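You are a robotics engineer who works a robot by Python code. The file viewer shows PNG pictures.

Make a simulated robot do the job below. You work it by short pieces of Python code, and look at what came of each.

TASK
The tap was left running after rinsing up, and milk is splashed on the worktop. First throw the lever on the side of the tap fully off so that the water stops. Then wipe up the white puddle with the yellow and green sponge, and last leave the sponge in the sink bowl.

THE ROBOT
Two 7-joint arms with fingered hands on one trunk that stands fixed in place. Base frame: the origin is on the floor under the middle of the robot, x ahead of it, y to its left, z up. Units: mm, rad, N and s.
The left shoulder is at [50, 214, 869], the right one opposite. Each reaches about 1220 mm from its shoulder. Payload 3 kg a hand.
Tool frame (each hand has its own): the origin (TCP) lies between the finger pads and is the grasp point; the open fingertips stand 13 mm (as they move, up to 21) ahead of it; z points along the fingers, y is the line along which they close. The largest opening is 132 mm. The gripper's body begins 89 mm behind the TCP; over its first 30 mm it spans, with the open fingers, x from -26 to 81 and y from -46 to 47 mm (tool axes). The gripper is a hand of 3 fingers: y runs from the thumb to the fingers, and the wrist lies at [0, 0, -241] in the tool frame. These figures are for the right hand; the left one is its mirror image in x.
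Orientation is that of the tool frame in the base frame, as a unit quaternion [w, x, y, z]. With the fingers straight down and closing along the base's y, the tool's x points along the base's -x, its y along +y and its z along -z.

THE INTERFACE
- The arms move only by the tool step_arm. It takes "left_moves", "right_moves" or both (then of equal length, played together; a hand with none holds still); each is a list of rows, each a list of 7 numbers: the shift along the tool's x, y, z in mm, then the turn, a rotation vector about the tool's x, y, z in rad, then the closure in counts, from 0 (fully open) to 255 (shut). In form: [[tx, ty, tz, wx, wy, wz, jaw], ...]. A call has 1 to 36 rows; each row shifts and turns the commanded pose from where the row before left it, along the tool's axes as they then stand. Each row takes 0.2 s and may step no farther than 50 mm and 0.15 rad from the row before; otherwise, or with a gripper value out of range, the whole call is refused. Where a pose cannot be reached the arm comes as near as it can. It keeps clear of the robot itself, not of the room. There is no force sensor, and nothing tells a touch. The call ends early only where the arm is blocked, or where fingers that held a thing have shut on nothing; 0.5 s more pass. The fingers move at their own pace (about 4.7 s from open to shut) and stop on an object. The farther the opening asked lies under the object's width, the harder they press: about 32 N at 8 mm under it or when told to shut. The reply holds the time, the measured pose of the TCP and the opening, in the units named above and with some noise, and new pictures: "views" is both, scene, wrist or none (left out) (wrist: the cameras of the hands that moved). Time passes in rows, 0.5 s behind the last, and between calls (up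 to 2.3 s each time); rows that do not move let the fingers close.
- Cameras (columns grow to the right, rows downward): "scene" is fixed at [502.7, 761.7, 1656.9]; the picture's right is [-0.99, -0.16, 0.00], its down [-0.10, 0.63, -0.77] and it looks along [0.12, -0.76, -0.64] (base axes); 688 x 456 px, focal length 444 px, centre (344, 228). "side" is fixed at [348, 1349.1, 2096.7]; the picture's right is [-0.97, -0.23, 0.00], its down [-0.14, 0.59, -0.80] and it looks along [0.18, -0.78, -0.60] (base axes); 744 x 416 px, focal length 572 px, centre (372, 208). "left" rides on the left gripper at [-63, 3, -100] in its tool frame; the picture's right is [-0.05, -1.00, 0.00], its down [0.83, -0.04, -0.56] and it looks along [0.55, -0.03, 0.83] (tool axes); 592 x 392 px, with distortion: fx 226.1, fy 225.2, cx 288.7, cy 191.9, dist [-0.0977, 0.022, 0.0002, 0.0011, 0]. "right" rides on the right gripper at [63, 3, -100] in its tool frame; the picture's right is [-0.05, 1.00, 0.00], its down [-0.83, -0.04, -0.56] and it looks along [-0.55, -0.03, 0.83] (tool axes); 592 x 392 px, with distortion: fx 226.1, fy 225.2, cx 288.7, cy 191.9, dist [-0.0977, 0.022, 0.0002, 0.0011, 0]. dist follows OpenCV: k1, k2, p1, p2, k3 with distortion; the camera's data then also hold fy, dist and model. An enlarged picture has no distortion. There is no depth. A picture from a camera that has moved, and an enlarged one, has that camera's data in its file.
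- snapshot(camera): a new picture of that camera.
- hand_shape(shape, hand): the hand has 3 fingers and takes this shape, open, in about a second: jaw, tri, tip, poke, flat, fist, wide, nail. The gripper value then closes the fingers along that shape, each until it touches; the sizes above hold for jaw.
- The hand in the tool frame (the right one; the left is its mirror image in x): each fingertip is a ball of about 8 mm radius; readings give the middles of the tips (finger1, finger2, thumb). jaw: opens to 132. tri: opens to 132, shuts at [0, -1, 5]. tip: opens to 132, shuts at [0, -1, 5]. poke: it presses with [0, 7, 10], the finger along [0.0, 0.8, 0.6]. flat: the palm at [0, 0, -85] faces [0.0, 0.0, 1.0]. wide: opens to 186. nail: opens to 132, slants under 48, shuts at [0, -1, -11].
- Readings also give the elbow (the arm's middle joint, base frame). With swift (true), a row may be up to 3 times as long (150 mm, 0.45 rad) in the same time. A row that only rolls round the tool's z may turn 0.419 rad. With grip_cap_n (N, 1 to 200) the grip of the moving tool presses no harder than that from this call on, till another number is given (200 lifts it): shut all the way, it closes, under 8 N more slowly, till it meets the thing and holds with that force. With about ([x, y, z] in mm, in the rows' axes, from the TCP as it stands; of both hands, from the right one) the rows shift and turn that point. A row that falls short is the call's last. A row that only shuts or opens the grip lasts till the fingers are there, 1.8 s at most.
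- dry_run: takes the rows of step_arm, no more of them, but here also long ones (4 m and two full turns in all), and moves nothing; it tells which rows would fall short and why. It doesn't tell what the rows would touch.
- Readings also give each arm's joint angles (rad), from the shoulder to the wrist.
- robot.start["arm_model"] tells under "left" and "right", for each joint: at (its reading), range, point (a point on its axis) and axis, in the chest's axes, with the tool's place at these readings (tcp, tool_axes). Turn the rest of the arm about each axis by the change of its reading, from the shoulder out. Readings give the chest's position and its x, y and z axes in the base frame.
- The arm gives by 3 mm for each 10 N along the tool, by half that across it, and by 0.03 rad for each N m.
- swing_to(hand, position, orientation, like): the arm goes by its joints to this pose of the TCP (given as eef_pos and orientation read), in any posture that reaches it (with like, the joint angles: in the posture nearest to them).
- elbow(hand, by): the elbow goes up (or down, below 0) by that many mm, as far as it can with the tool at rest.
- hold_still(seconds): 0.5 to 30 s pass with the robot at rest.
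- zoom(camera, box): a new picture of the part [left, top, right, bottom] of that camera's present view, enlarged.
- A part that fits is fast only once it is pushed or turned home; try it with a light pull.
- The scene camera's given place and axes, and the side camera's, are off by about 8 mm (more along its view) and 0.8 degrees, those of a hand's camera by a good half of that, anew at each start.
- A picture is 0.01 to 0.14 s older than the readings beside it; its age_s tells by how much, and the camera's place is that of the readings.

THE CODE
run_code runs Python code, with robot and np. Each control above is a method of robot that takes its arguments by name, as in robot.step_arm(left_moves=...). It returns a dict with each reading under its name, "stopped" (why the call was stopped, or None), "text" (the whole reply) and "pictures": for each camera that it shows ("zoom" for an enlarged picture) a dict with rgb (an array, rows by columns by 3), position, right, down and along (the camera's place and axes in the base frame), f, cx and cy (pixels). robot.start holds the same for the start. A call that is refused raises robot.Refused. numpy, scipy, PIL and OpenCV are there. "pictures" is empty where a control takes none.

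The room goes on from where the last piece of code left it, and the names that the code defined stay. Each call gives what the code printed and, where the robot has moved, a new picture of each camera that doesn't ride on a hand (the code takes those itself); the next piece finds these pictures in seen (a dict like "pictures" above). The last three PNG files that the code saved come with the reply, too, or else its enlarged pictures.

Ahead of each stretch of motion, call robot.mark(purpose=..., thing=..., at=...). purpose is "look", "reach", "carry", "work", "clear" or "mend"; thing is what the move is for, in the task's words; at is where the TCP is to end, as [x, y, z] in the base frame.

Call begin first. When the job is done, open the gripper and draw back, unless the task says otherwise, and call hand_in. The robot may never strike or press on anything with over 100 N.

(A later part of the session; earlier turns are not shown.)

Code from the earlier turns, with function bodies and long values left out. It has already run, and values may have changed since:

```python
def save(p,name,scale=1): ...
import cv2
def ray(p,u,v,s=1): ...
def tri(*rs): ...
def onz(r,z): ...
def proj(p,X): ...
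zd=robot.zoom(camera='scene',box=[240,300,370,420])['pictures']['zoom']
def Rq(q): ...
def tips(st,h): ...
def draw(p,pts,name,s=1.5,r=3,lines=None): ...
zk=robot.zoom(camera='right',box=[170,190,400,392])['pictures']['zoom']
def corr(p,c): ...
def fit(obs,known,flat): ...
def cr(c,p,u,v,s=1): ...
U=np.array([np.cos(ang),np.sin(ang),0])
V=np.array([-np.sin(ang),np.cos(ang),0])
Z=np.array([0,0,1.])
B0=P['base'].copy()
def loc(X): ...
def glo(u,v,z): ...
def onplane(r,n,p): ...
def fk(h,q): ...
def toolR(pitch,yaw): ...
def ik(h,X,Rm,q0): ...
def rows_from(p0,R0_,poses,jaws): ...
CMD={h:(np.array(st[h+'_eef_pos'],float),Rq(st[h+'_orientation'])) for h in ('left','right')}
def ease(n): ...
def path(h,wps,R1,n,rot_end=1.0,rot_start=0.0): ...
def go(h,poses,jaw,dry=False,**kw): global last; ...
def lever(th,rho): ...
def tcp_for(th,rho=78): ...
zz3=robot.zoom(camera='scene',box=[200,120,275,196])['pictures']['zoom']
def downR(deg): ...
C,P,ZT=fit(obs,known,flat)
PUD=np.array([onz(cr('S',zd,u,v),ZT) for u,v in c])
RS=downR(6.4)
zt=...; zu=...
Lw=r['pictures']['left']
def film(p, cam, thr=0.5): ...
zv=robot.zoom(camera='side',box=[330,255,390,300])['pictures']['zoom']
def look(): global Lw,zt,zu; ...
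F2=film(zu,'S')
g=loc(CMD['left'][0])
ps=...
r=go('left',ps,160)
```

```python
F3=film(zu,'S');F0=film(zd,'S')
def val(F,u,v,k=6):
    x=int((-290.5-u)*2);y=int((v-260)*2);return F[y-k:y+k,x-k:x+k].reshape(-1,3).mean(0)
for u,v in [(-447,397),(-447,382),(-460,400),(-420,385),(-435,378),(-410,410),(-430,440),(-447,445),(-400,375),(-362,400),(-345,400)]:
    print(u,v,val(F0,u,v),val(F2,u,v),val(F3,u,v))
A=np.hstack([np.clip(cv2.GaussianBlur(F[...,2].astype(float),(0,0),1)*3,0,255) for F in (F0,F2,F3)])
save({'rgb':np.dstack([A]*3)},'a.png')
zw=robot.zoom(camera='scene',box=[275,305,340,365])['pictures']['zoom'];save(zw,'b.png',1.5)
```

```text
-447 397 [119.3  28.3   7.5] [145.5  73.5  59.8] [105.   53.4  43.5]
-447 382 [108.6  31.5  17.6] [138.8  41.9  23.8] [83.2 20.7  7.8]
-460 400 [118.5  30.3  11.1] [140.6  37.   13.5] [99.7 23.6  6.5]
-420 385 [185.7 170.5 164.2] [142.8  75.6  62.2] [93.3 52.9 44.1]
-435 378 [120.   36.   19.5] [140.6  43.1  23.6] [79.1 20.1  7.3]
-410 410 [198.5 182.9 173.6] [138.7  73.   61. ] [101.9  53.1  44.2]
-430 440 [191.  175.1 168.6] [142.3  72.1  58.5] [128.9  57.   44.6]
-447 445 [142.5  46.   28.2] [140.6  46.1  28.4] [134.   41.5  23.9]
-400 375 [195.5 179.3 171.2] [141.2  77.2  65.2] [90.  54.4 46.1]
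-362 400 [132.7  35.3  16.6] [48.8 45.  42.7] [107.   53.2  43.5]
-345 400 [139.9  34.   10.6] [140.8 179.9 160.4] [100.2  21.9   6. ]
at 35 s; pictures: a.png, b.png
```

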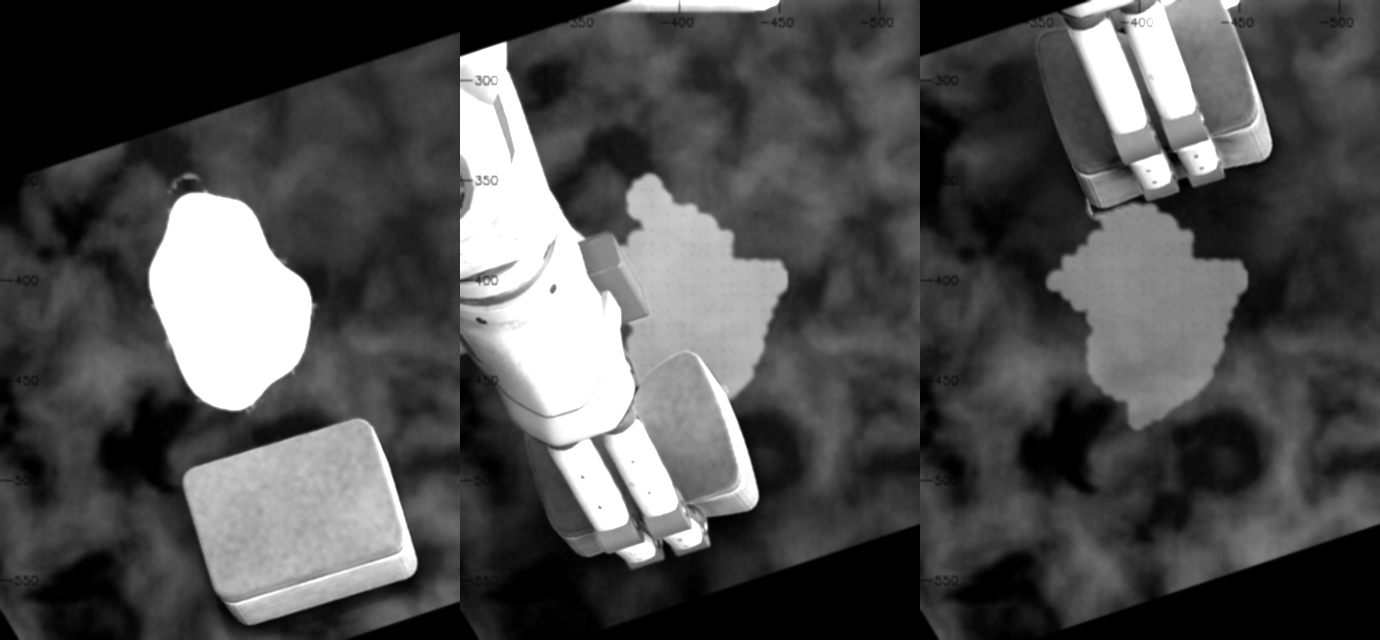

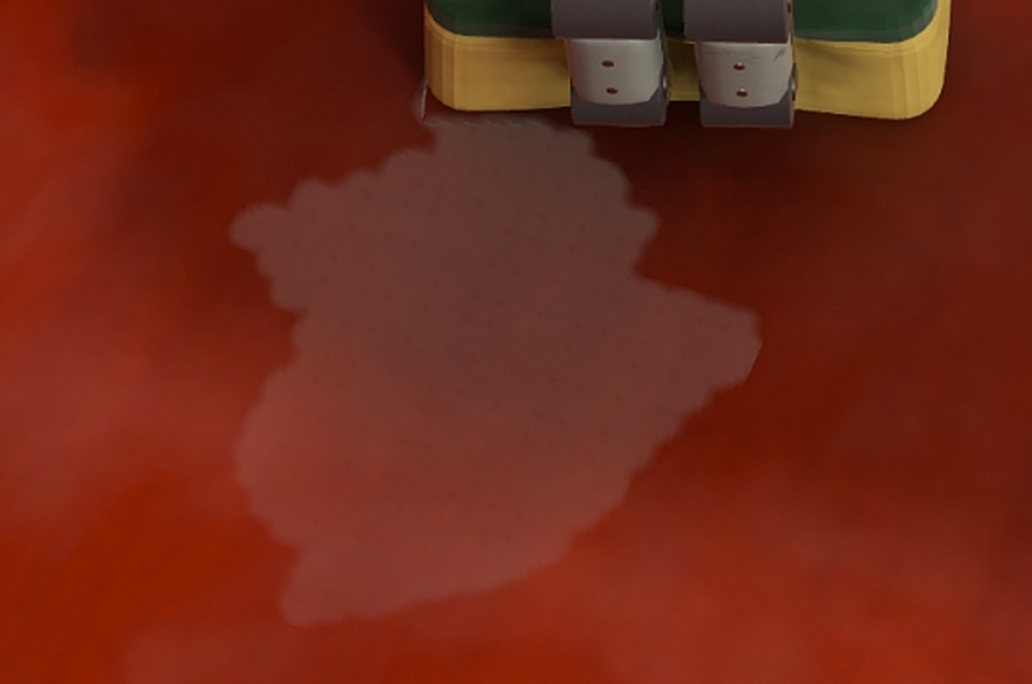

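```python
r=robot.hold_still(seconds=4);print(r['left_finger_gap'],r['left_eef_pos'])
zu=robot.zoom(camera='scene',box=[240,280,370,400])['pictures']['zoom'];F4=film(zu,'S')
for u,v in [(-447,397),(-460,400),(-420,385),(-410,410),(-430,440),(-400,375),(-362,400),(-345,400)]:
    print(u,v,val(F3,u,v),val(F4,u,v))
zw=robot.zoom(camera='scene',box=[275,305,340,365])['pictures']['zoom'];save(zw,'b.png',1.5)
zx=robot.zoom(camera='left',box=[130,20,330,150])['pictures']['zoom'];save(zx,'c.png',2)
```

```text
40.8 [644.8, 142.2, 927.1]
-447 397 [105.   53.4  43.5] [100.3  42.7  32.1]
-460 400 [99.7 23.6  6.5] [99.7 23.6  6.4]
-420 385 [93.3 52.9 44.1] [88.3 42.8 34.3]
-410 410 [101.9  53.1  44.2] [97.  42.6 34. ]
-430 440 [128.9  57.   44.6] [127.   49.4  36. ]
-400 375 [90.  54.4 46.1] [83.9 44.1 35.8]
-362 400 [107.   53.2  43.5] [103.1  43.4  33.9]
-345 400 [100.2  21.9   6. ] [100.7  21.9   6.1]
at 39 s; pictures: scene, side, b.png, c.png
```

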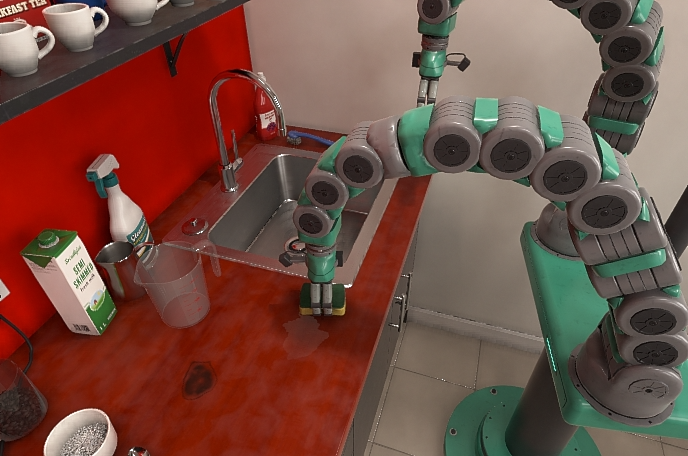

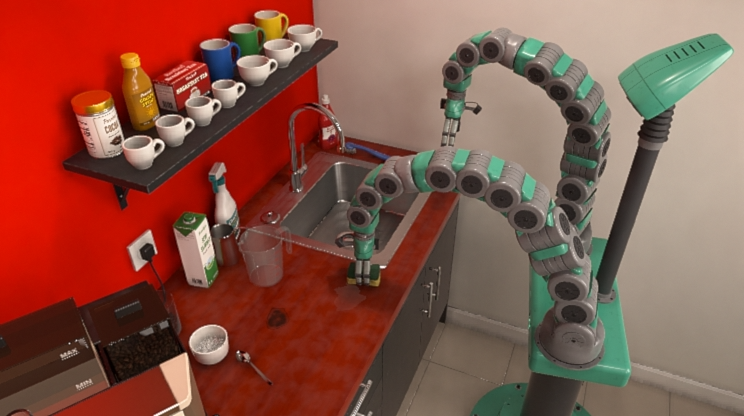

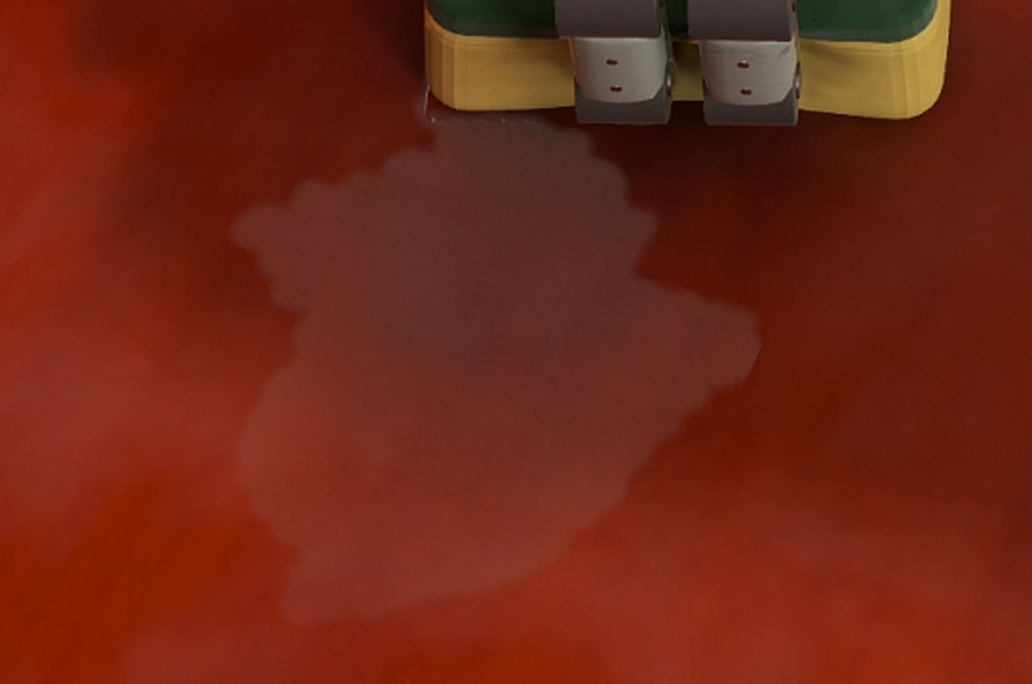

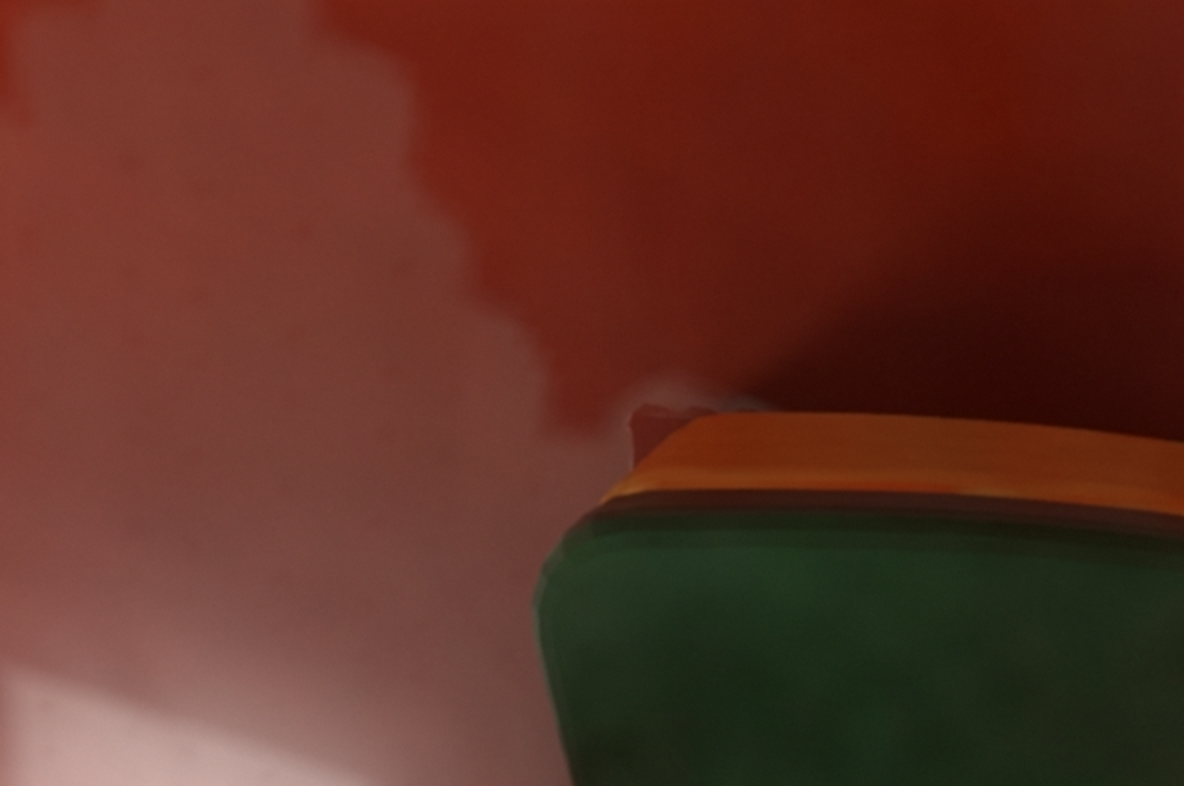

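```python
r=robot.hold_still(seconds=8)
zu=robot.zoom(camera='scene',box=[240,280,370,400])['pictures']['zoom'];F5=film(zu,'S')
for u,v in [(-447,397),(-460,400),(-420,385),(-410,410),(-430,440),(-400,375),(-362,400),(-345,400)]:
    print(u,v,val(F4,u,v),val(F5,u,v))
save(zu,'b.png',1.5)
print('drain',loc(P['drain']))
for zf_ in (742,):
    print('floor',[loc(onz(cr('R',zk,u,v,2),zf_)) for u,v in [(530,160),(960,160),(500,80),(1010,60)]])
for u,v,z in [(-290,90,770),(-280,100,770),(-260,100,770)]:
    print(u,v,glo(u,v,z))
    go('left',[(glo(-405,300,975),RS),(glo(u-10,v+20,970),RS),(glo(u,v,z),RS)],160,dry=True)
    q,e=ik('left',glo(u,v,z),RS,np.array(r['left_joint angles']));print(q.round(2).tolist(),e,[loc(p) for p in fk('left',q)[2][3:]])
```

```text
-447 397 [100.3  42.7  32.1] [95.3 27.  13.3]
-460 400 [99.7 23.6  6.4] [99.6 23.7  6.5]
-420 385 [88.3 42.8 34.3] [82.5 29.  19.3]
-410 410 [97.  42.6 34. ] [92.5 28.9 18.8]
-430 440 [127.   49.4  36. ] [124.8  39.5  23.9]
-400 375 [83.9 44.1 35.8] [76.7 29.  20.3]
-362 400 [103.1  43.4  33.9] [99.4 31.7 20.2]
-345 400 [100.7  21.9   6.1] [100.5  22.2   6. ]
drain [-203.8   -3.5  742. ]
floor [array([ -65.9, -196.5,  742. ]), array([-69.4, 195.6, 742. ]), array([-159.3, -217.4,  742. ]), array([-184.2,  208.4,  742. ])]
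-290 90 [ 729.2 -111.3  770. ]
max step 217.1 0.0 3
every row is in reach
left fingertips at the last pose, as now bent (base frame): [[736.0, -80.0, 763.0], [712.0, -82.0, 764.0], [731.0, -142.0, 764.0]]
[-0.45, 0.46, 0.0, -0.03, -0.0, 0.59, 2.13] 43.98815835146637 [array([-595.4,  173.7, 1049. ]), array([-525.3,  154.5, 1070.7]), array([-344.2,  104.8, 1014.8]), array([-338.9,  103.4,  955.1])]
-280 100 [ 740.8 -103.2  770. ]
max step 213.7 0.0 3
every row is in reach
left fingertips at the last pose, as now bent (base frame): [[748.0, -72.0, 763.0], [724.0, -74.0, 764.0], [743.0, -134.0, 764.0]]
[-0.43, 0.46, 0.0, -0.03, -0.0, 0.59, 2.11] 49.53101929798176 [array([-593.5,  180.5, 1049.2]), array([-523.2,  162.4, 1071. ]), array([-341.2,  115.7, 1015.1]), array([-335.3,  114.2,  955.4])]
-260 100 [ 760.5 -106.8  770. ]
max step 225.1 0.0 3
every row is in reach
left fingertips at the last pose, as now bent (base frame): [[767.0, -75.0, 763.0], [744.0, -78.0, 764.0], [762.0, -137.0, 764.0]]
[-0.43, 0.46, 0.0, -0.03, -0.0, 0.58, 2.11] 64.69098496476875 [array([-592.8,  183.2, 1049.6]), array([-522.4,  165.6, 1071.4]), array([-340.1,  120. , 1015.8]), array([-332.4,  118.1,  956.3])]
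at 47 s; pictures: scene, side, b.png
```

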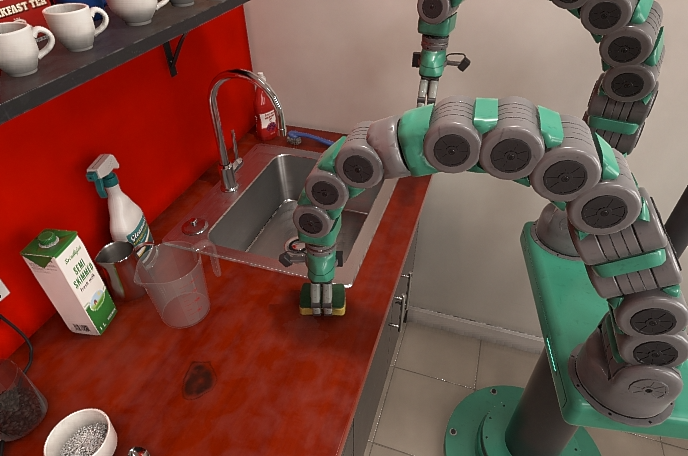

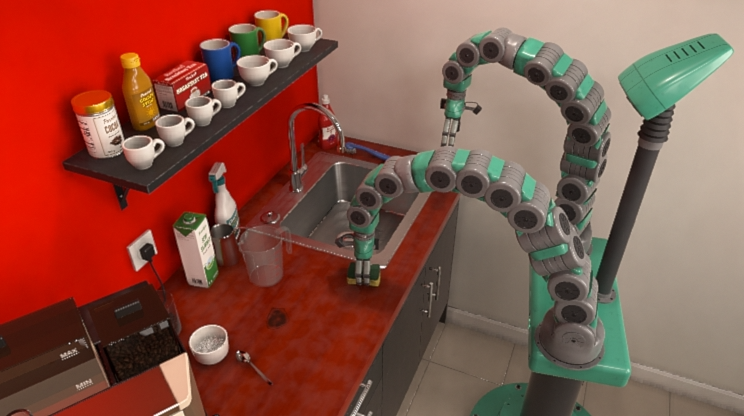

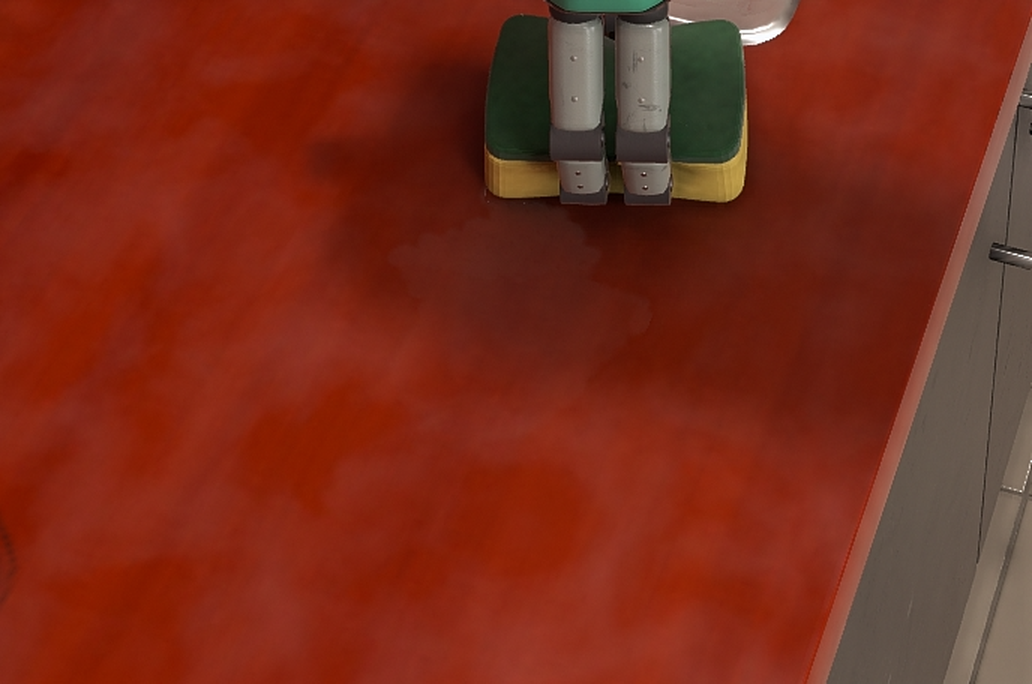

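```python
E=glo(-293,100,764)
ps=path('left',[glo(-412,318,962),glo(-370,240,992),glo(-308,126,950),glo(-294,101,860),E],RS,22)
print(np.array([loc(p[0]) for p in ps]).T)
if 'every row is in reach' in go('left',ps,160,dry=True):
    robot.mark(purpose='carry',thing='yellow and green sponge',at=E.tolist())
    r=go('left',ps,160)
    Lw=robot.snapshot(camera='left')['pictures']['left'];draw(corr(Lw,C['L']),[P['drain']],'a.png',2)
    zy=robot.zoom(camera='right',box=[300,120,440,240])['pictures']['zoom'];save(zy,'b.png',2)
    zu=robot.zoom(camera='scene',box=[240,265,370,400])['pictures']['zoom'];save(zu,'c.png',1.5)
```

```text
[[-415.8 -415.3 -414.1 -411.3 -405.1 -395.  -381.5 -366.  -350.  -334.7 -321.  -310.  -302.3 -297.5 -294.8 -293.4 -292.9 -292.7 -292.8 -292.9 -293.  -293. ]
 [ 325.2  324.2  322.   316.6  305.1  286.4  261.4  232.5  203.   174.8  149.8  129.7  115.7  107.1  102.4  100.1   99.2   99.2   99.4   99.7   99.9  100. ]
 [ 929.4  937.7  950.2  964.6  977.3  986.3  991.   992.   989.9  983.8  972.4  954.9  930.8  902.7  873.9  847.   823.4  803.2  786.8  774.4  766.7  764. ]]
max step 33.6 0.0 22
every row is in reach
left fingertips at the last pose, as now bent (base frame): [[735.0, -69.0, 757.0], [711.0, -72.0, 759.0], [730.0, -131.0, 758.0]]
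max step 33.6 0.0 22
t 52.1 stopped None pos [725.3, -100.3, 764.1] err [-2.7  0.6  0.1] rot err deg [-0.   0.2 -0. ] gap 40.5 [[-11.8, 28.9, 6.2], [11.2, 30.4, 5.4], [-0.2, -30.5, 4.9]] [-0.291, 0.405, -0.105, 0.159, 0.077, 0.431, 2.147] [525.5, 1.9, 1162.4]
at 52 s; pictures: scene, side, a.png, b.png, c.png
```

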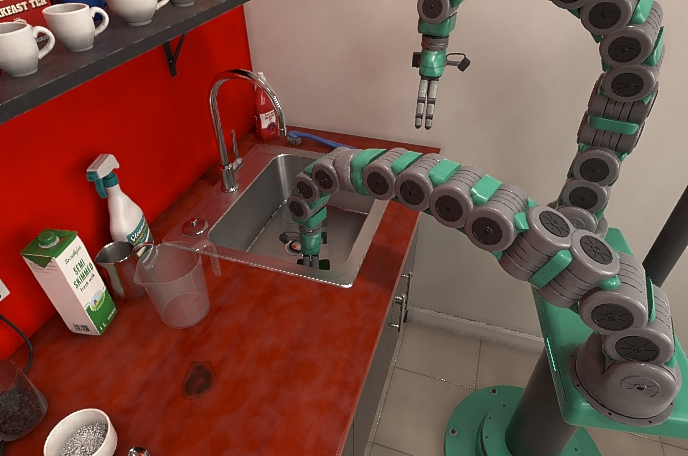

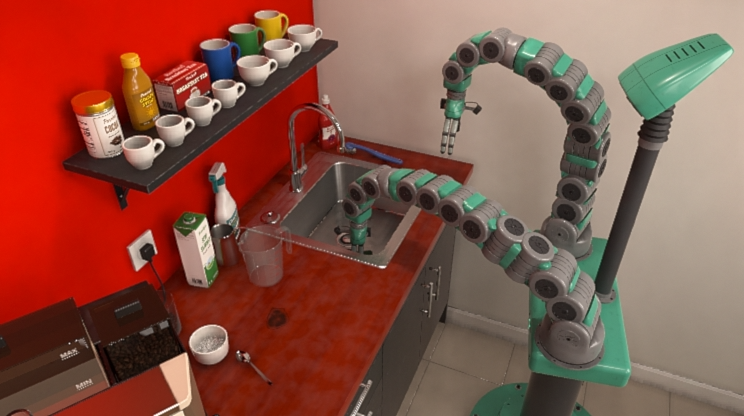

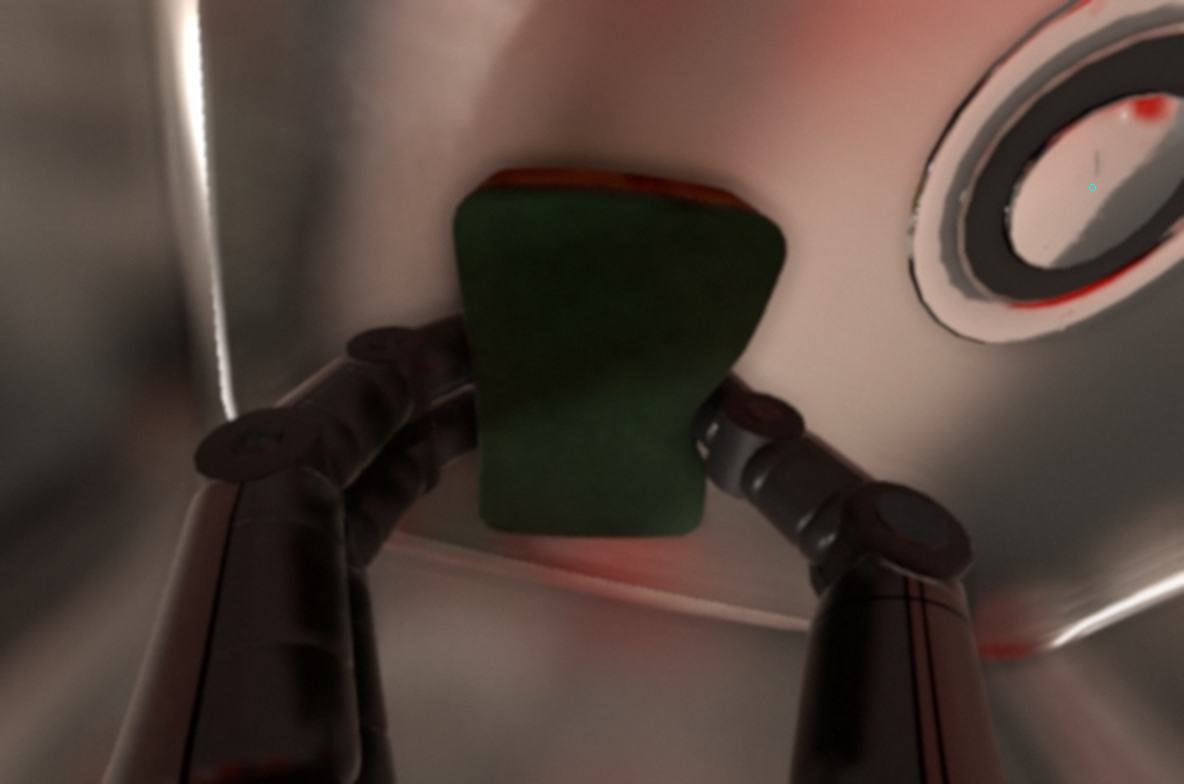

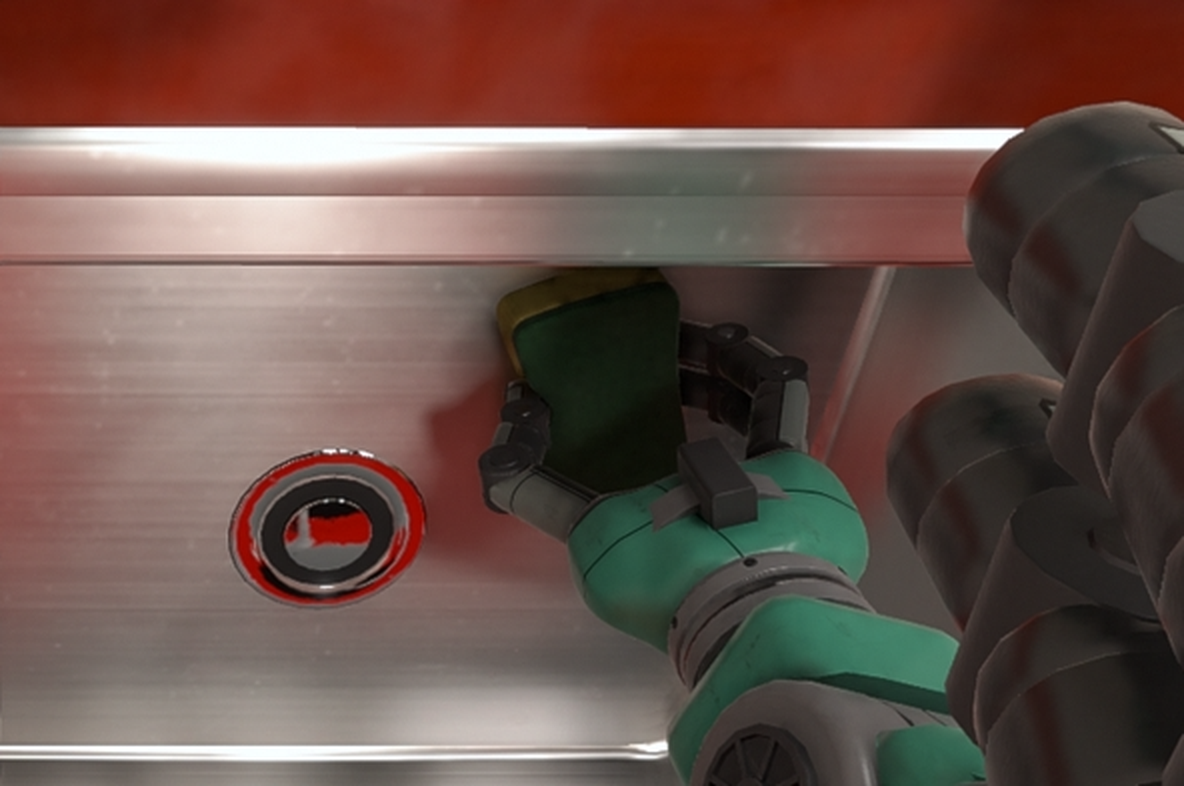

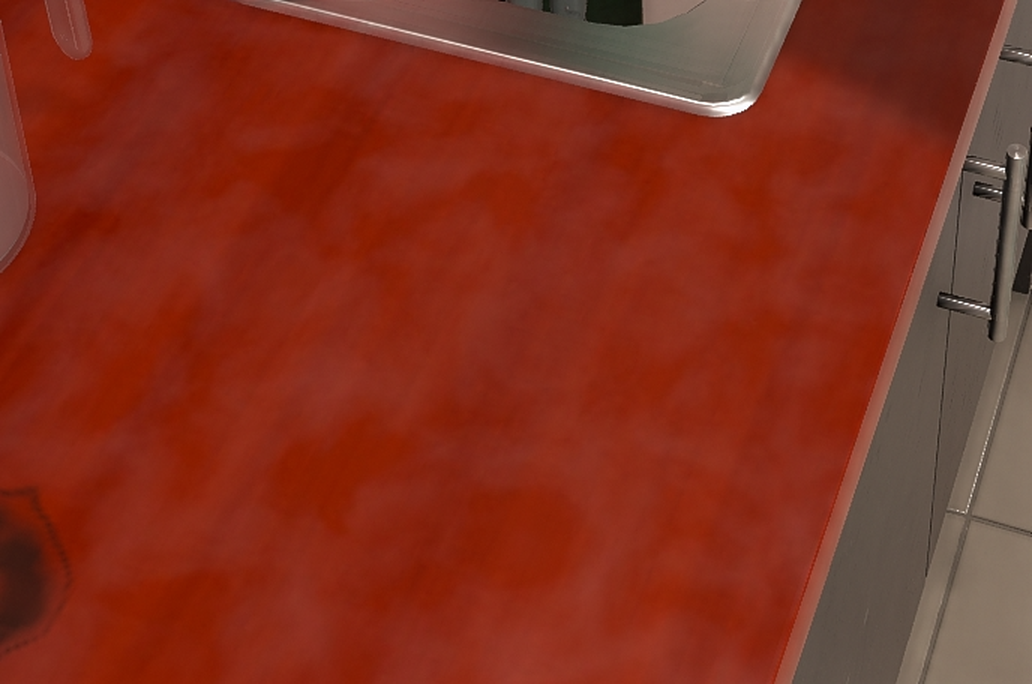

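```python
E2=E-3*Z
robot.mark(purpose='carry',thing='yellow and green sponge',at=E2.tolist())
r=go('left',[(E2,RS)],160)
H=np.array([560,80,1120.])
robot.mark(purpose='clear',thing='yellow and green sponge',at=H.tolist())
ps=[(E2,RS)]+path('left',[glo(-293,100,850),glo(-305,106,950),glo(-385,165,1060),H],RS,18)
jw=[70]+[70 if p[0][2]<930 else 0 for p in ps[1:]]
print(np.array([loc(p[0]) for p in ps]).T)
if 'every row is in reach' in go('left',ps,jw,dry=True):
    r=go('left',ps,jw)
    zy=robot.zoom(camera='right',box=[200,110,480,380])['pictures']['zoom'];save(zy,'a.png',2)
    zz5=robot.zoom(camera='scene',box=[190,60,400,300])['pictures']['zoom'];save(zz5,'b.png',1.5)
    zt=robot.zoom(camera='side',box=[280,200,430,350])['pictures']['zoom'];save(zt,'c.png',1.5)
    zz6=robot.zoom(camera='scene',box=[200,120,275,196])['pictures']['zoom']
    print('lever shift px',cv2.phaseCorrelate(zz3['rgb'][45:80,285:345,1].astype(np.float32),zz6['rgb'][45:80,285:345,1].astype(np.float32)))
```

```text
max step 3.0 0.0 1
t 52.5 stopped None pos [725.1, -99.2, 761.6] err [-2.9  1.7  0.6] rot err deg [-0.   0.1 -0. ] gap 40.5 [[-11.8, 28.9, 6.2], [11.2, 30.4, 5.4], [-0.2, -30.5, 4.9]] [-0.291, 0.405, -0.105, 0.159, 0.077, 0.429, 2.147] [528.3, -0.5, 1160.6]
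[[-293.  -293.  -292.9 -292.7 -292.7 -293.  -294.4 -298.8 -309.  -326.2 -348.7 -374.1 -399.8 -424.  -445.9 -464.3 -478.4 -487.4 -490.6]
 [ 100.   100.   100.   100.   100.   100.   100.2  102.2  108.6  120.8  137.4  156.6  176.4  195.4  212.6  227.2  238.4  245.5  248. ]
 [ 761.   765.3  777.5  796.7  822.   852.6  887.4  924.5  961.3  995.5 1025.6 1050.9 1071.  1086.6 1098.5 1107.7 1114.4 1118.5 1120. ]]
max step 41.2 0.0 19
every row is in reach
left fingertips at the last pose, as now bent (base frame): [[568.0, 112.0, 1114.0], [544.0, 109.0, 1115.0], [563.0, 50.0, 1115.0]]
max step 41.2 0.0 19
t 57.6 stopped None pos [557.1, 82.8, 1120.6] err [-2.9  2.8  0.6] rot err deg [0.1 0.  0.1] gap 132.0 [[-12.8, 74.4, 4.5], [12.0, 73.8, 5.9], [-0.1, -75.8, 4.1]] [-0.218, 0.113, -0.023, 0.29, 0.044, 0.548, 1.918] [318.6, 141.8, 1450.2]
lever shift px ((-0.4294702002914512, 0.02639280243335662), 0.5658071208883215)
at 58 s; pictures: scene, side, a.png, b.png, c.png
```

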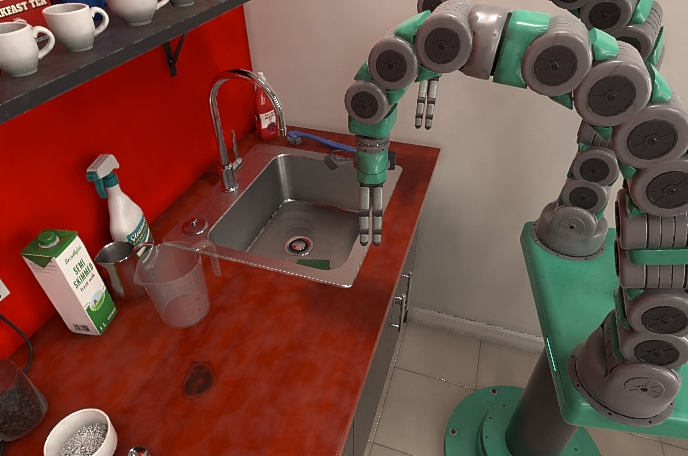

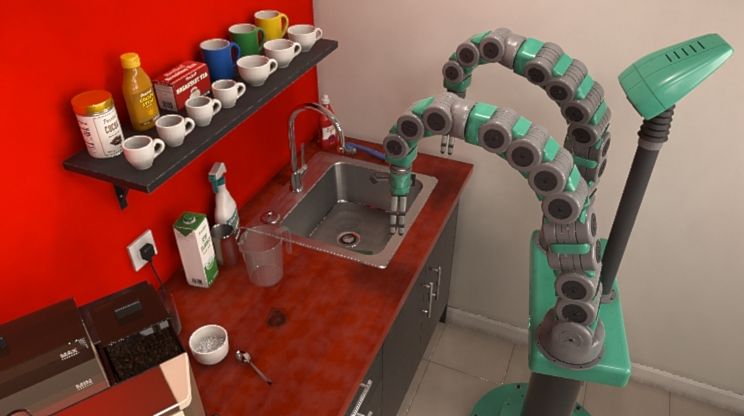

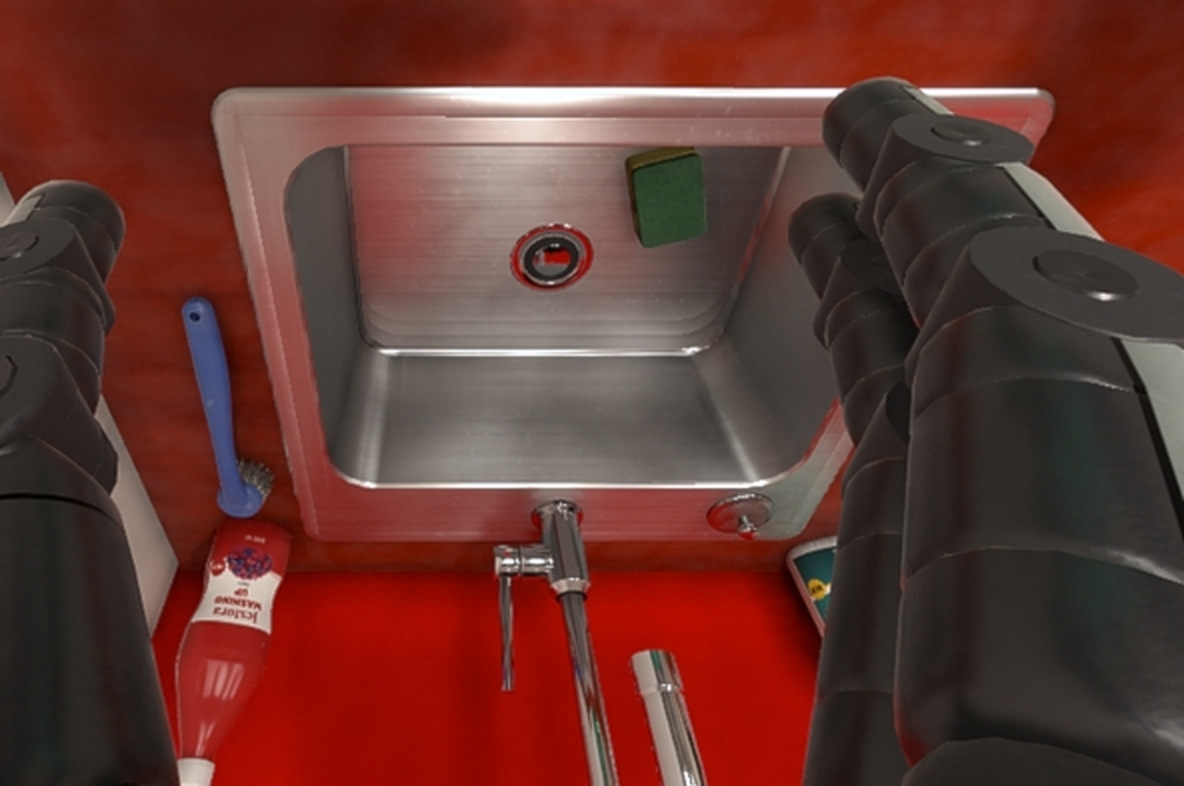

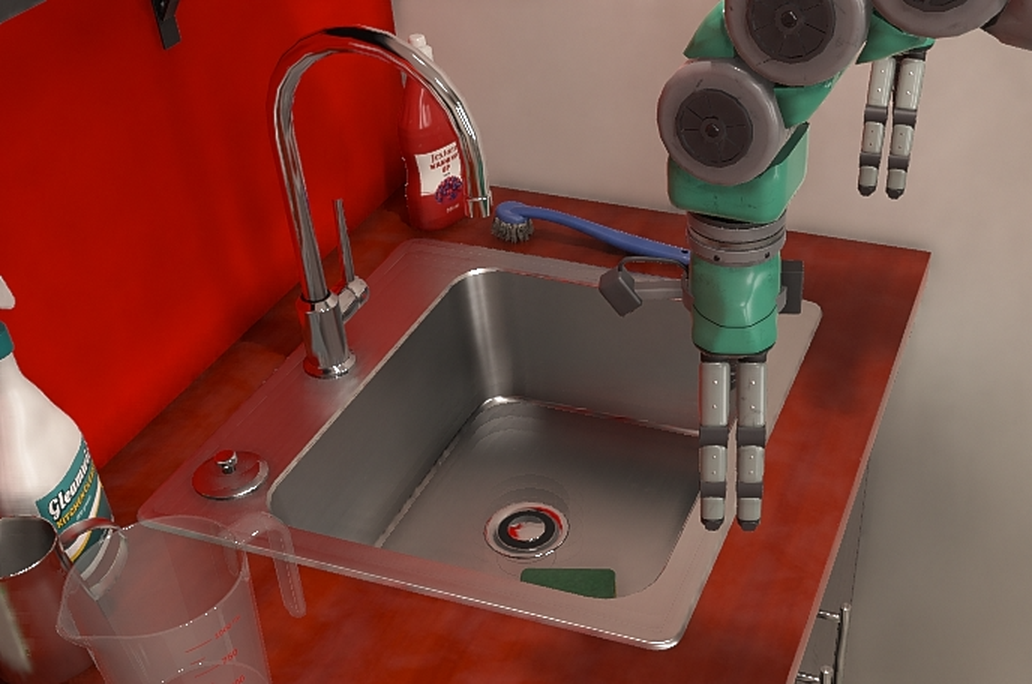

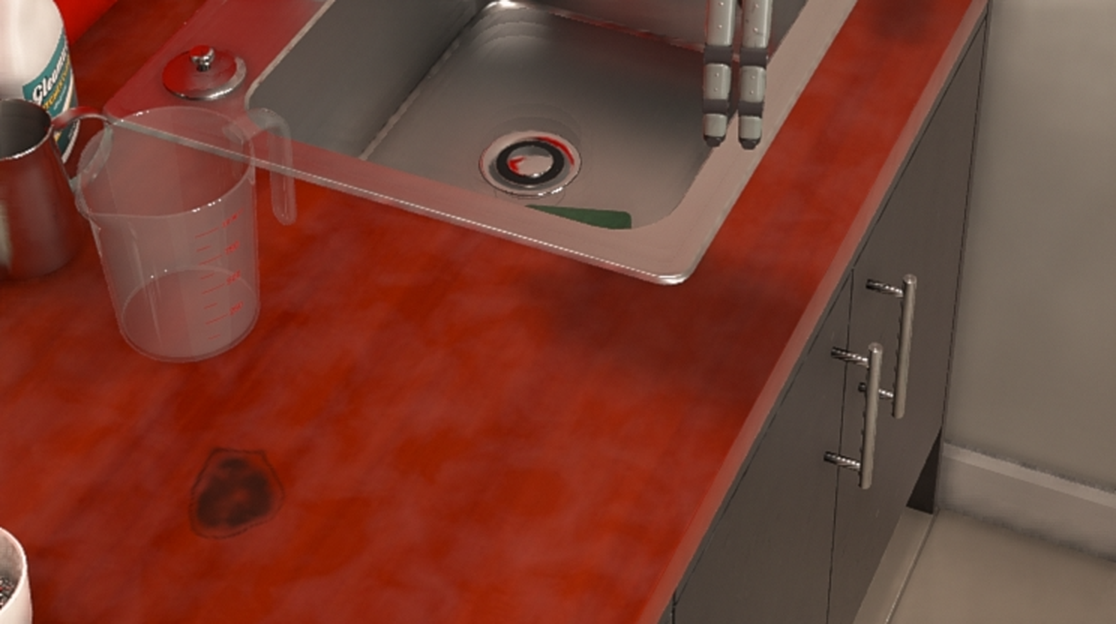

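Request:
hand_in()

```text
Handed in.
```

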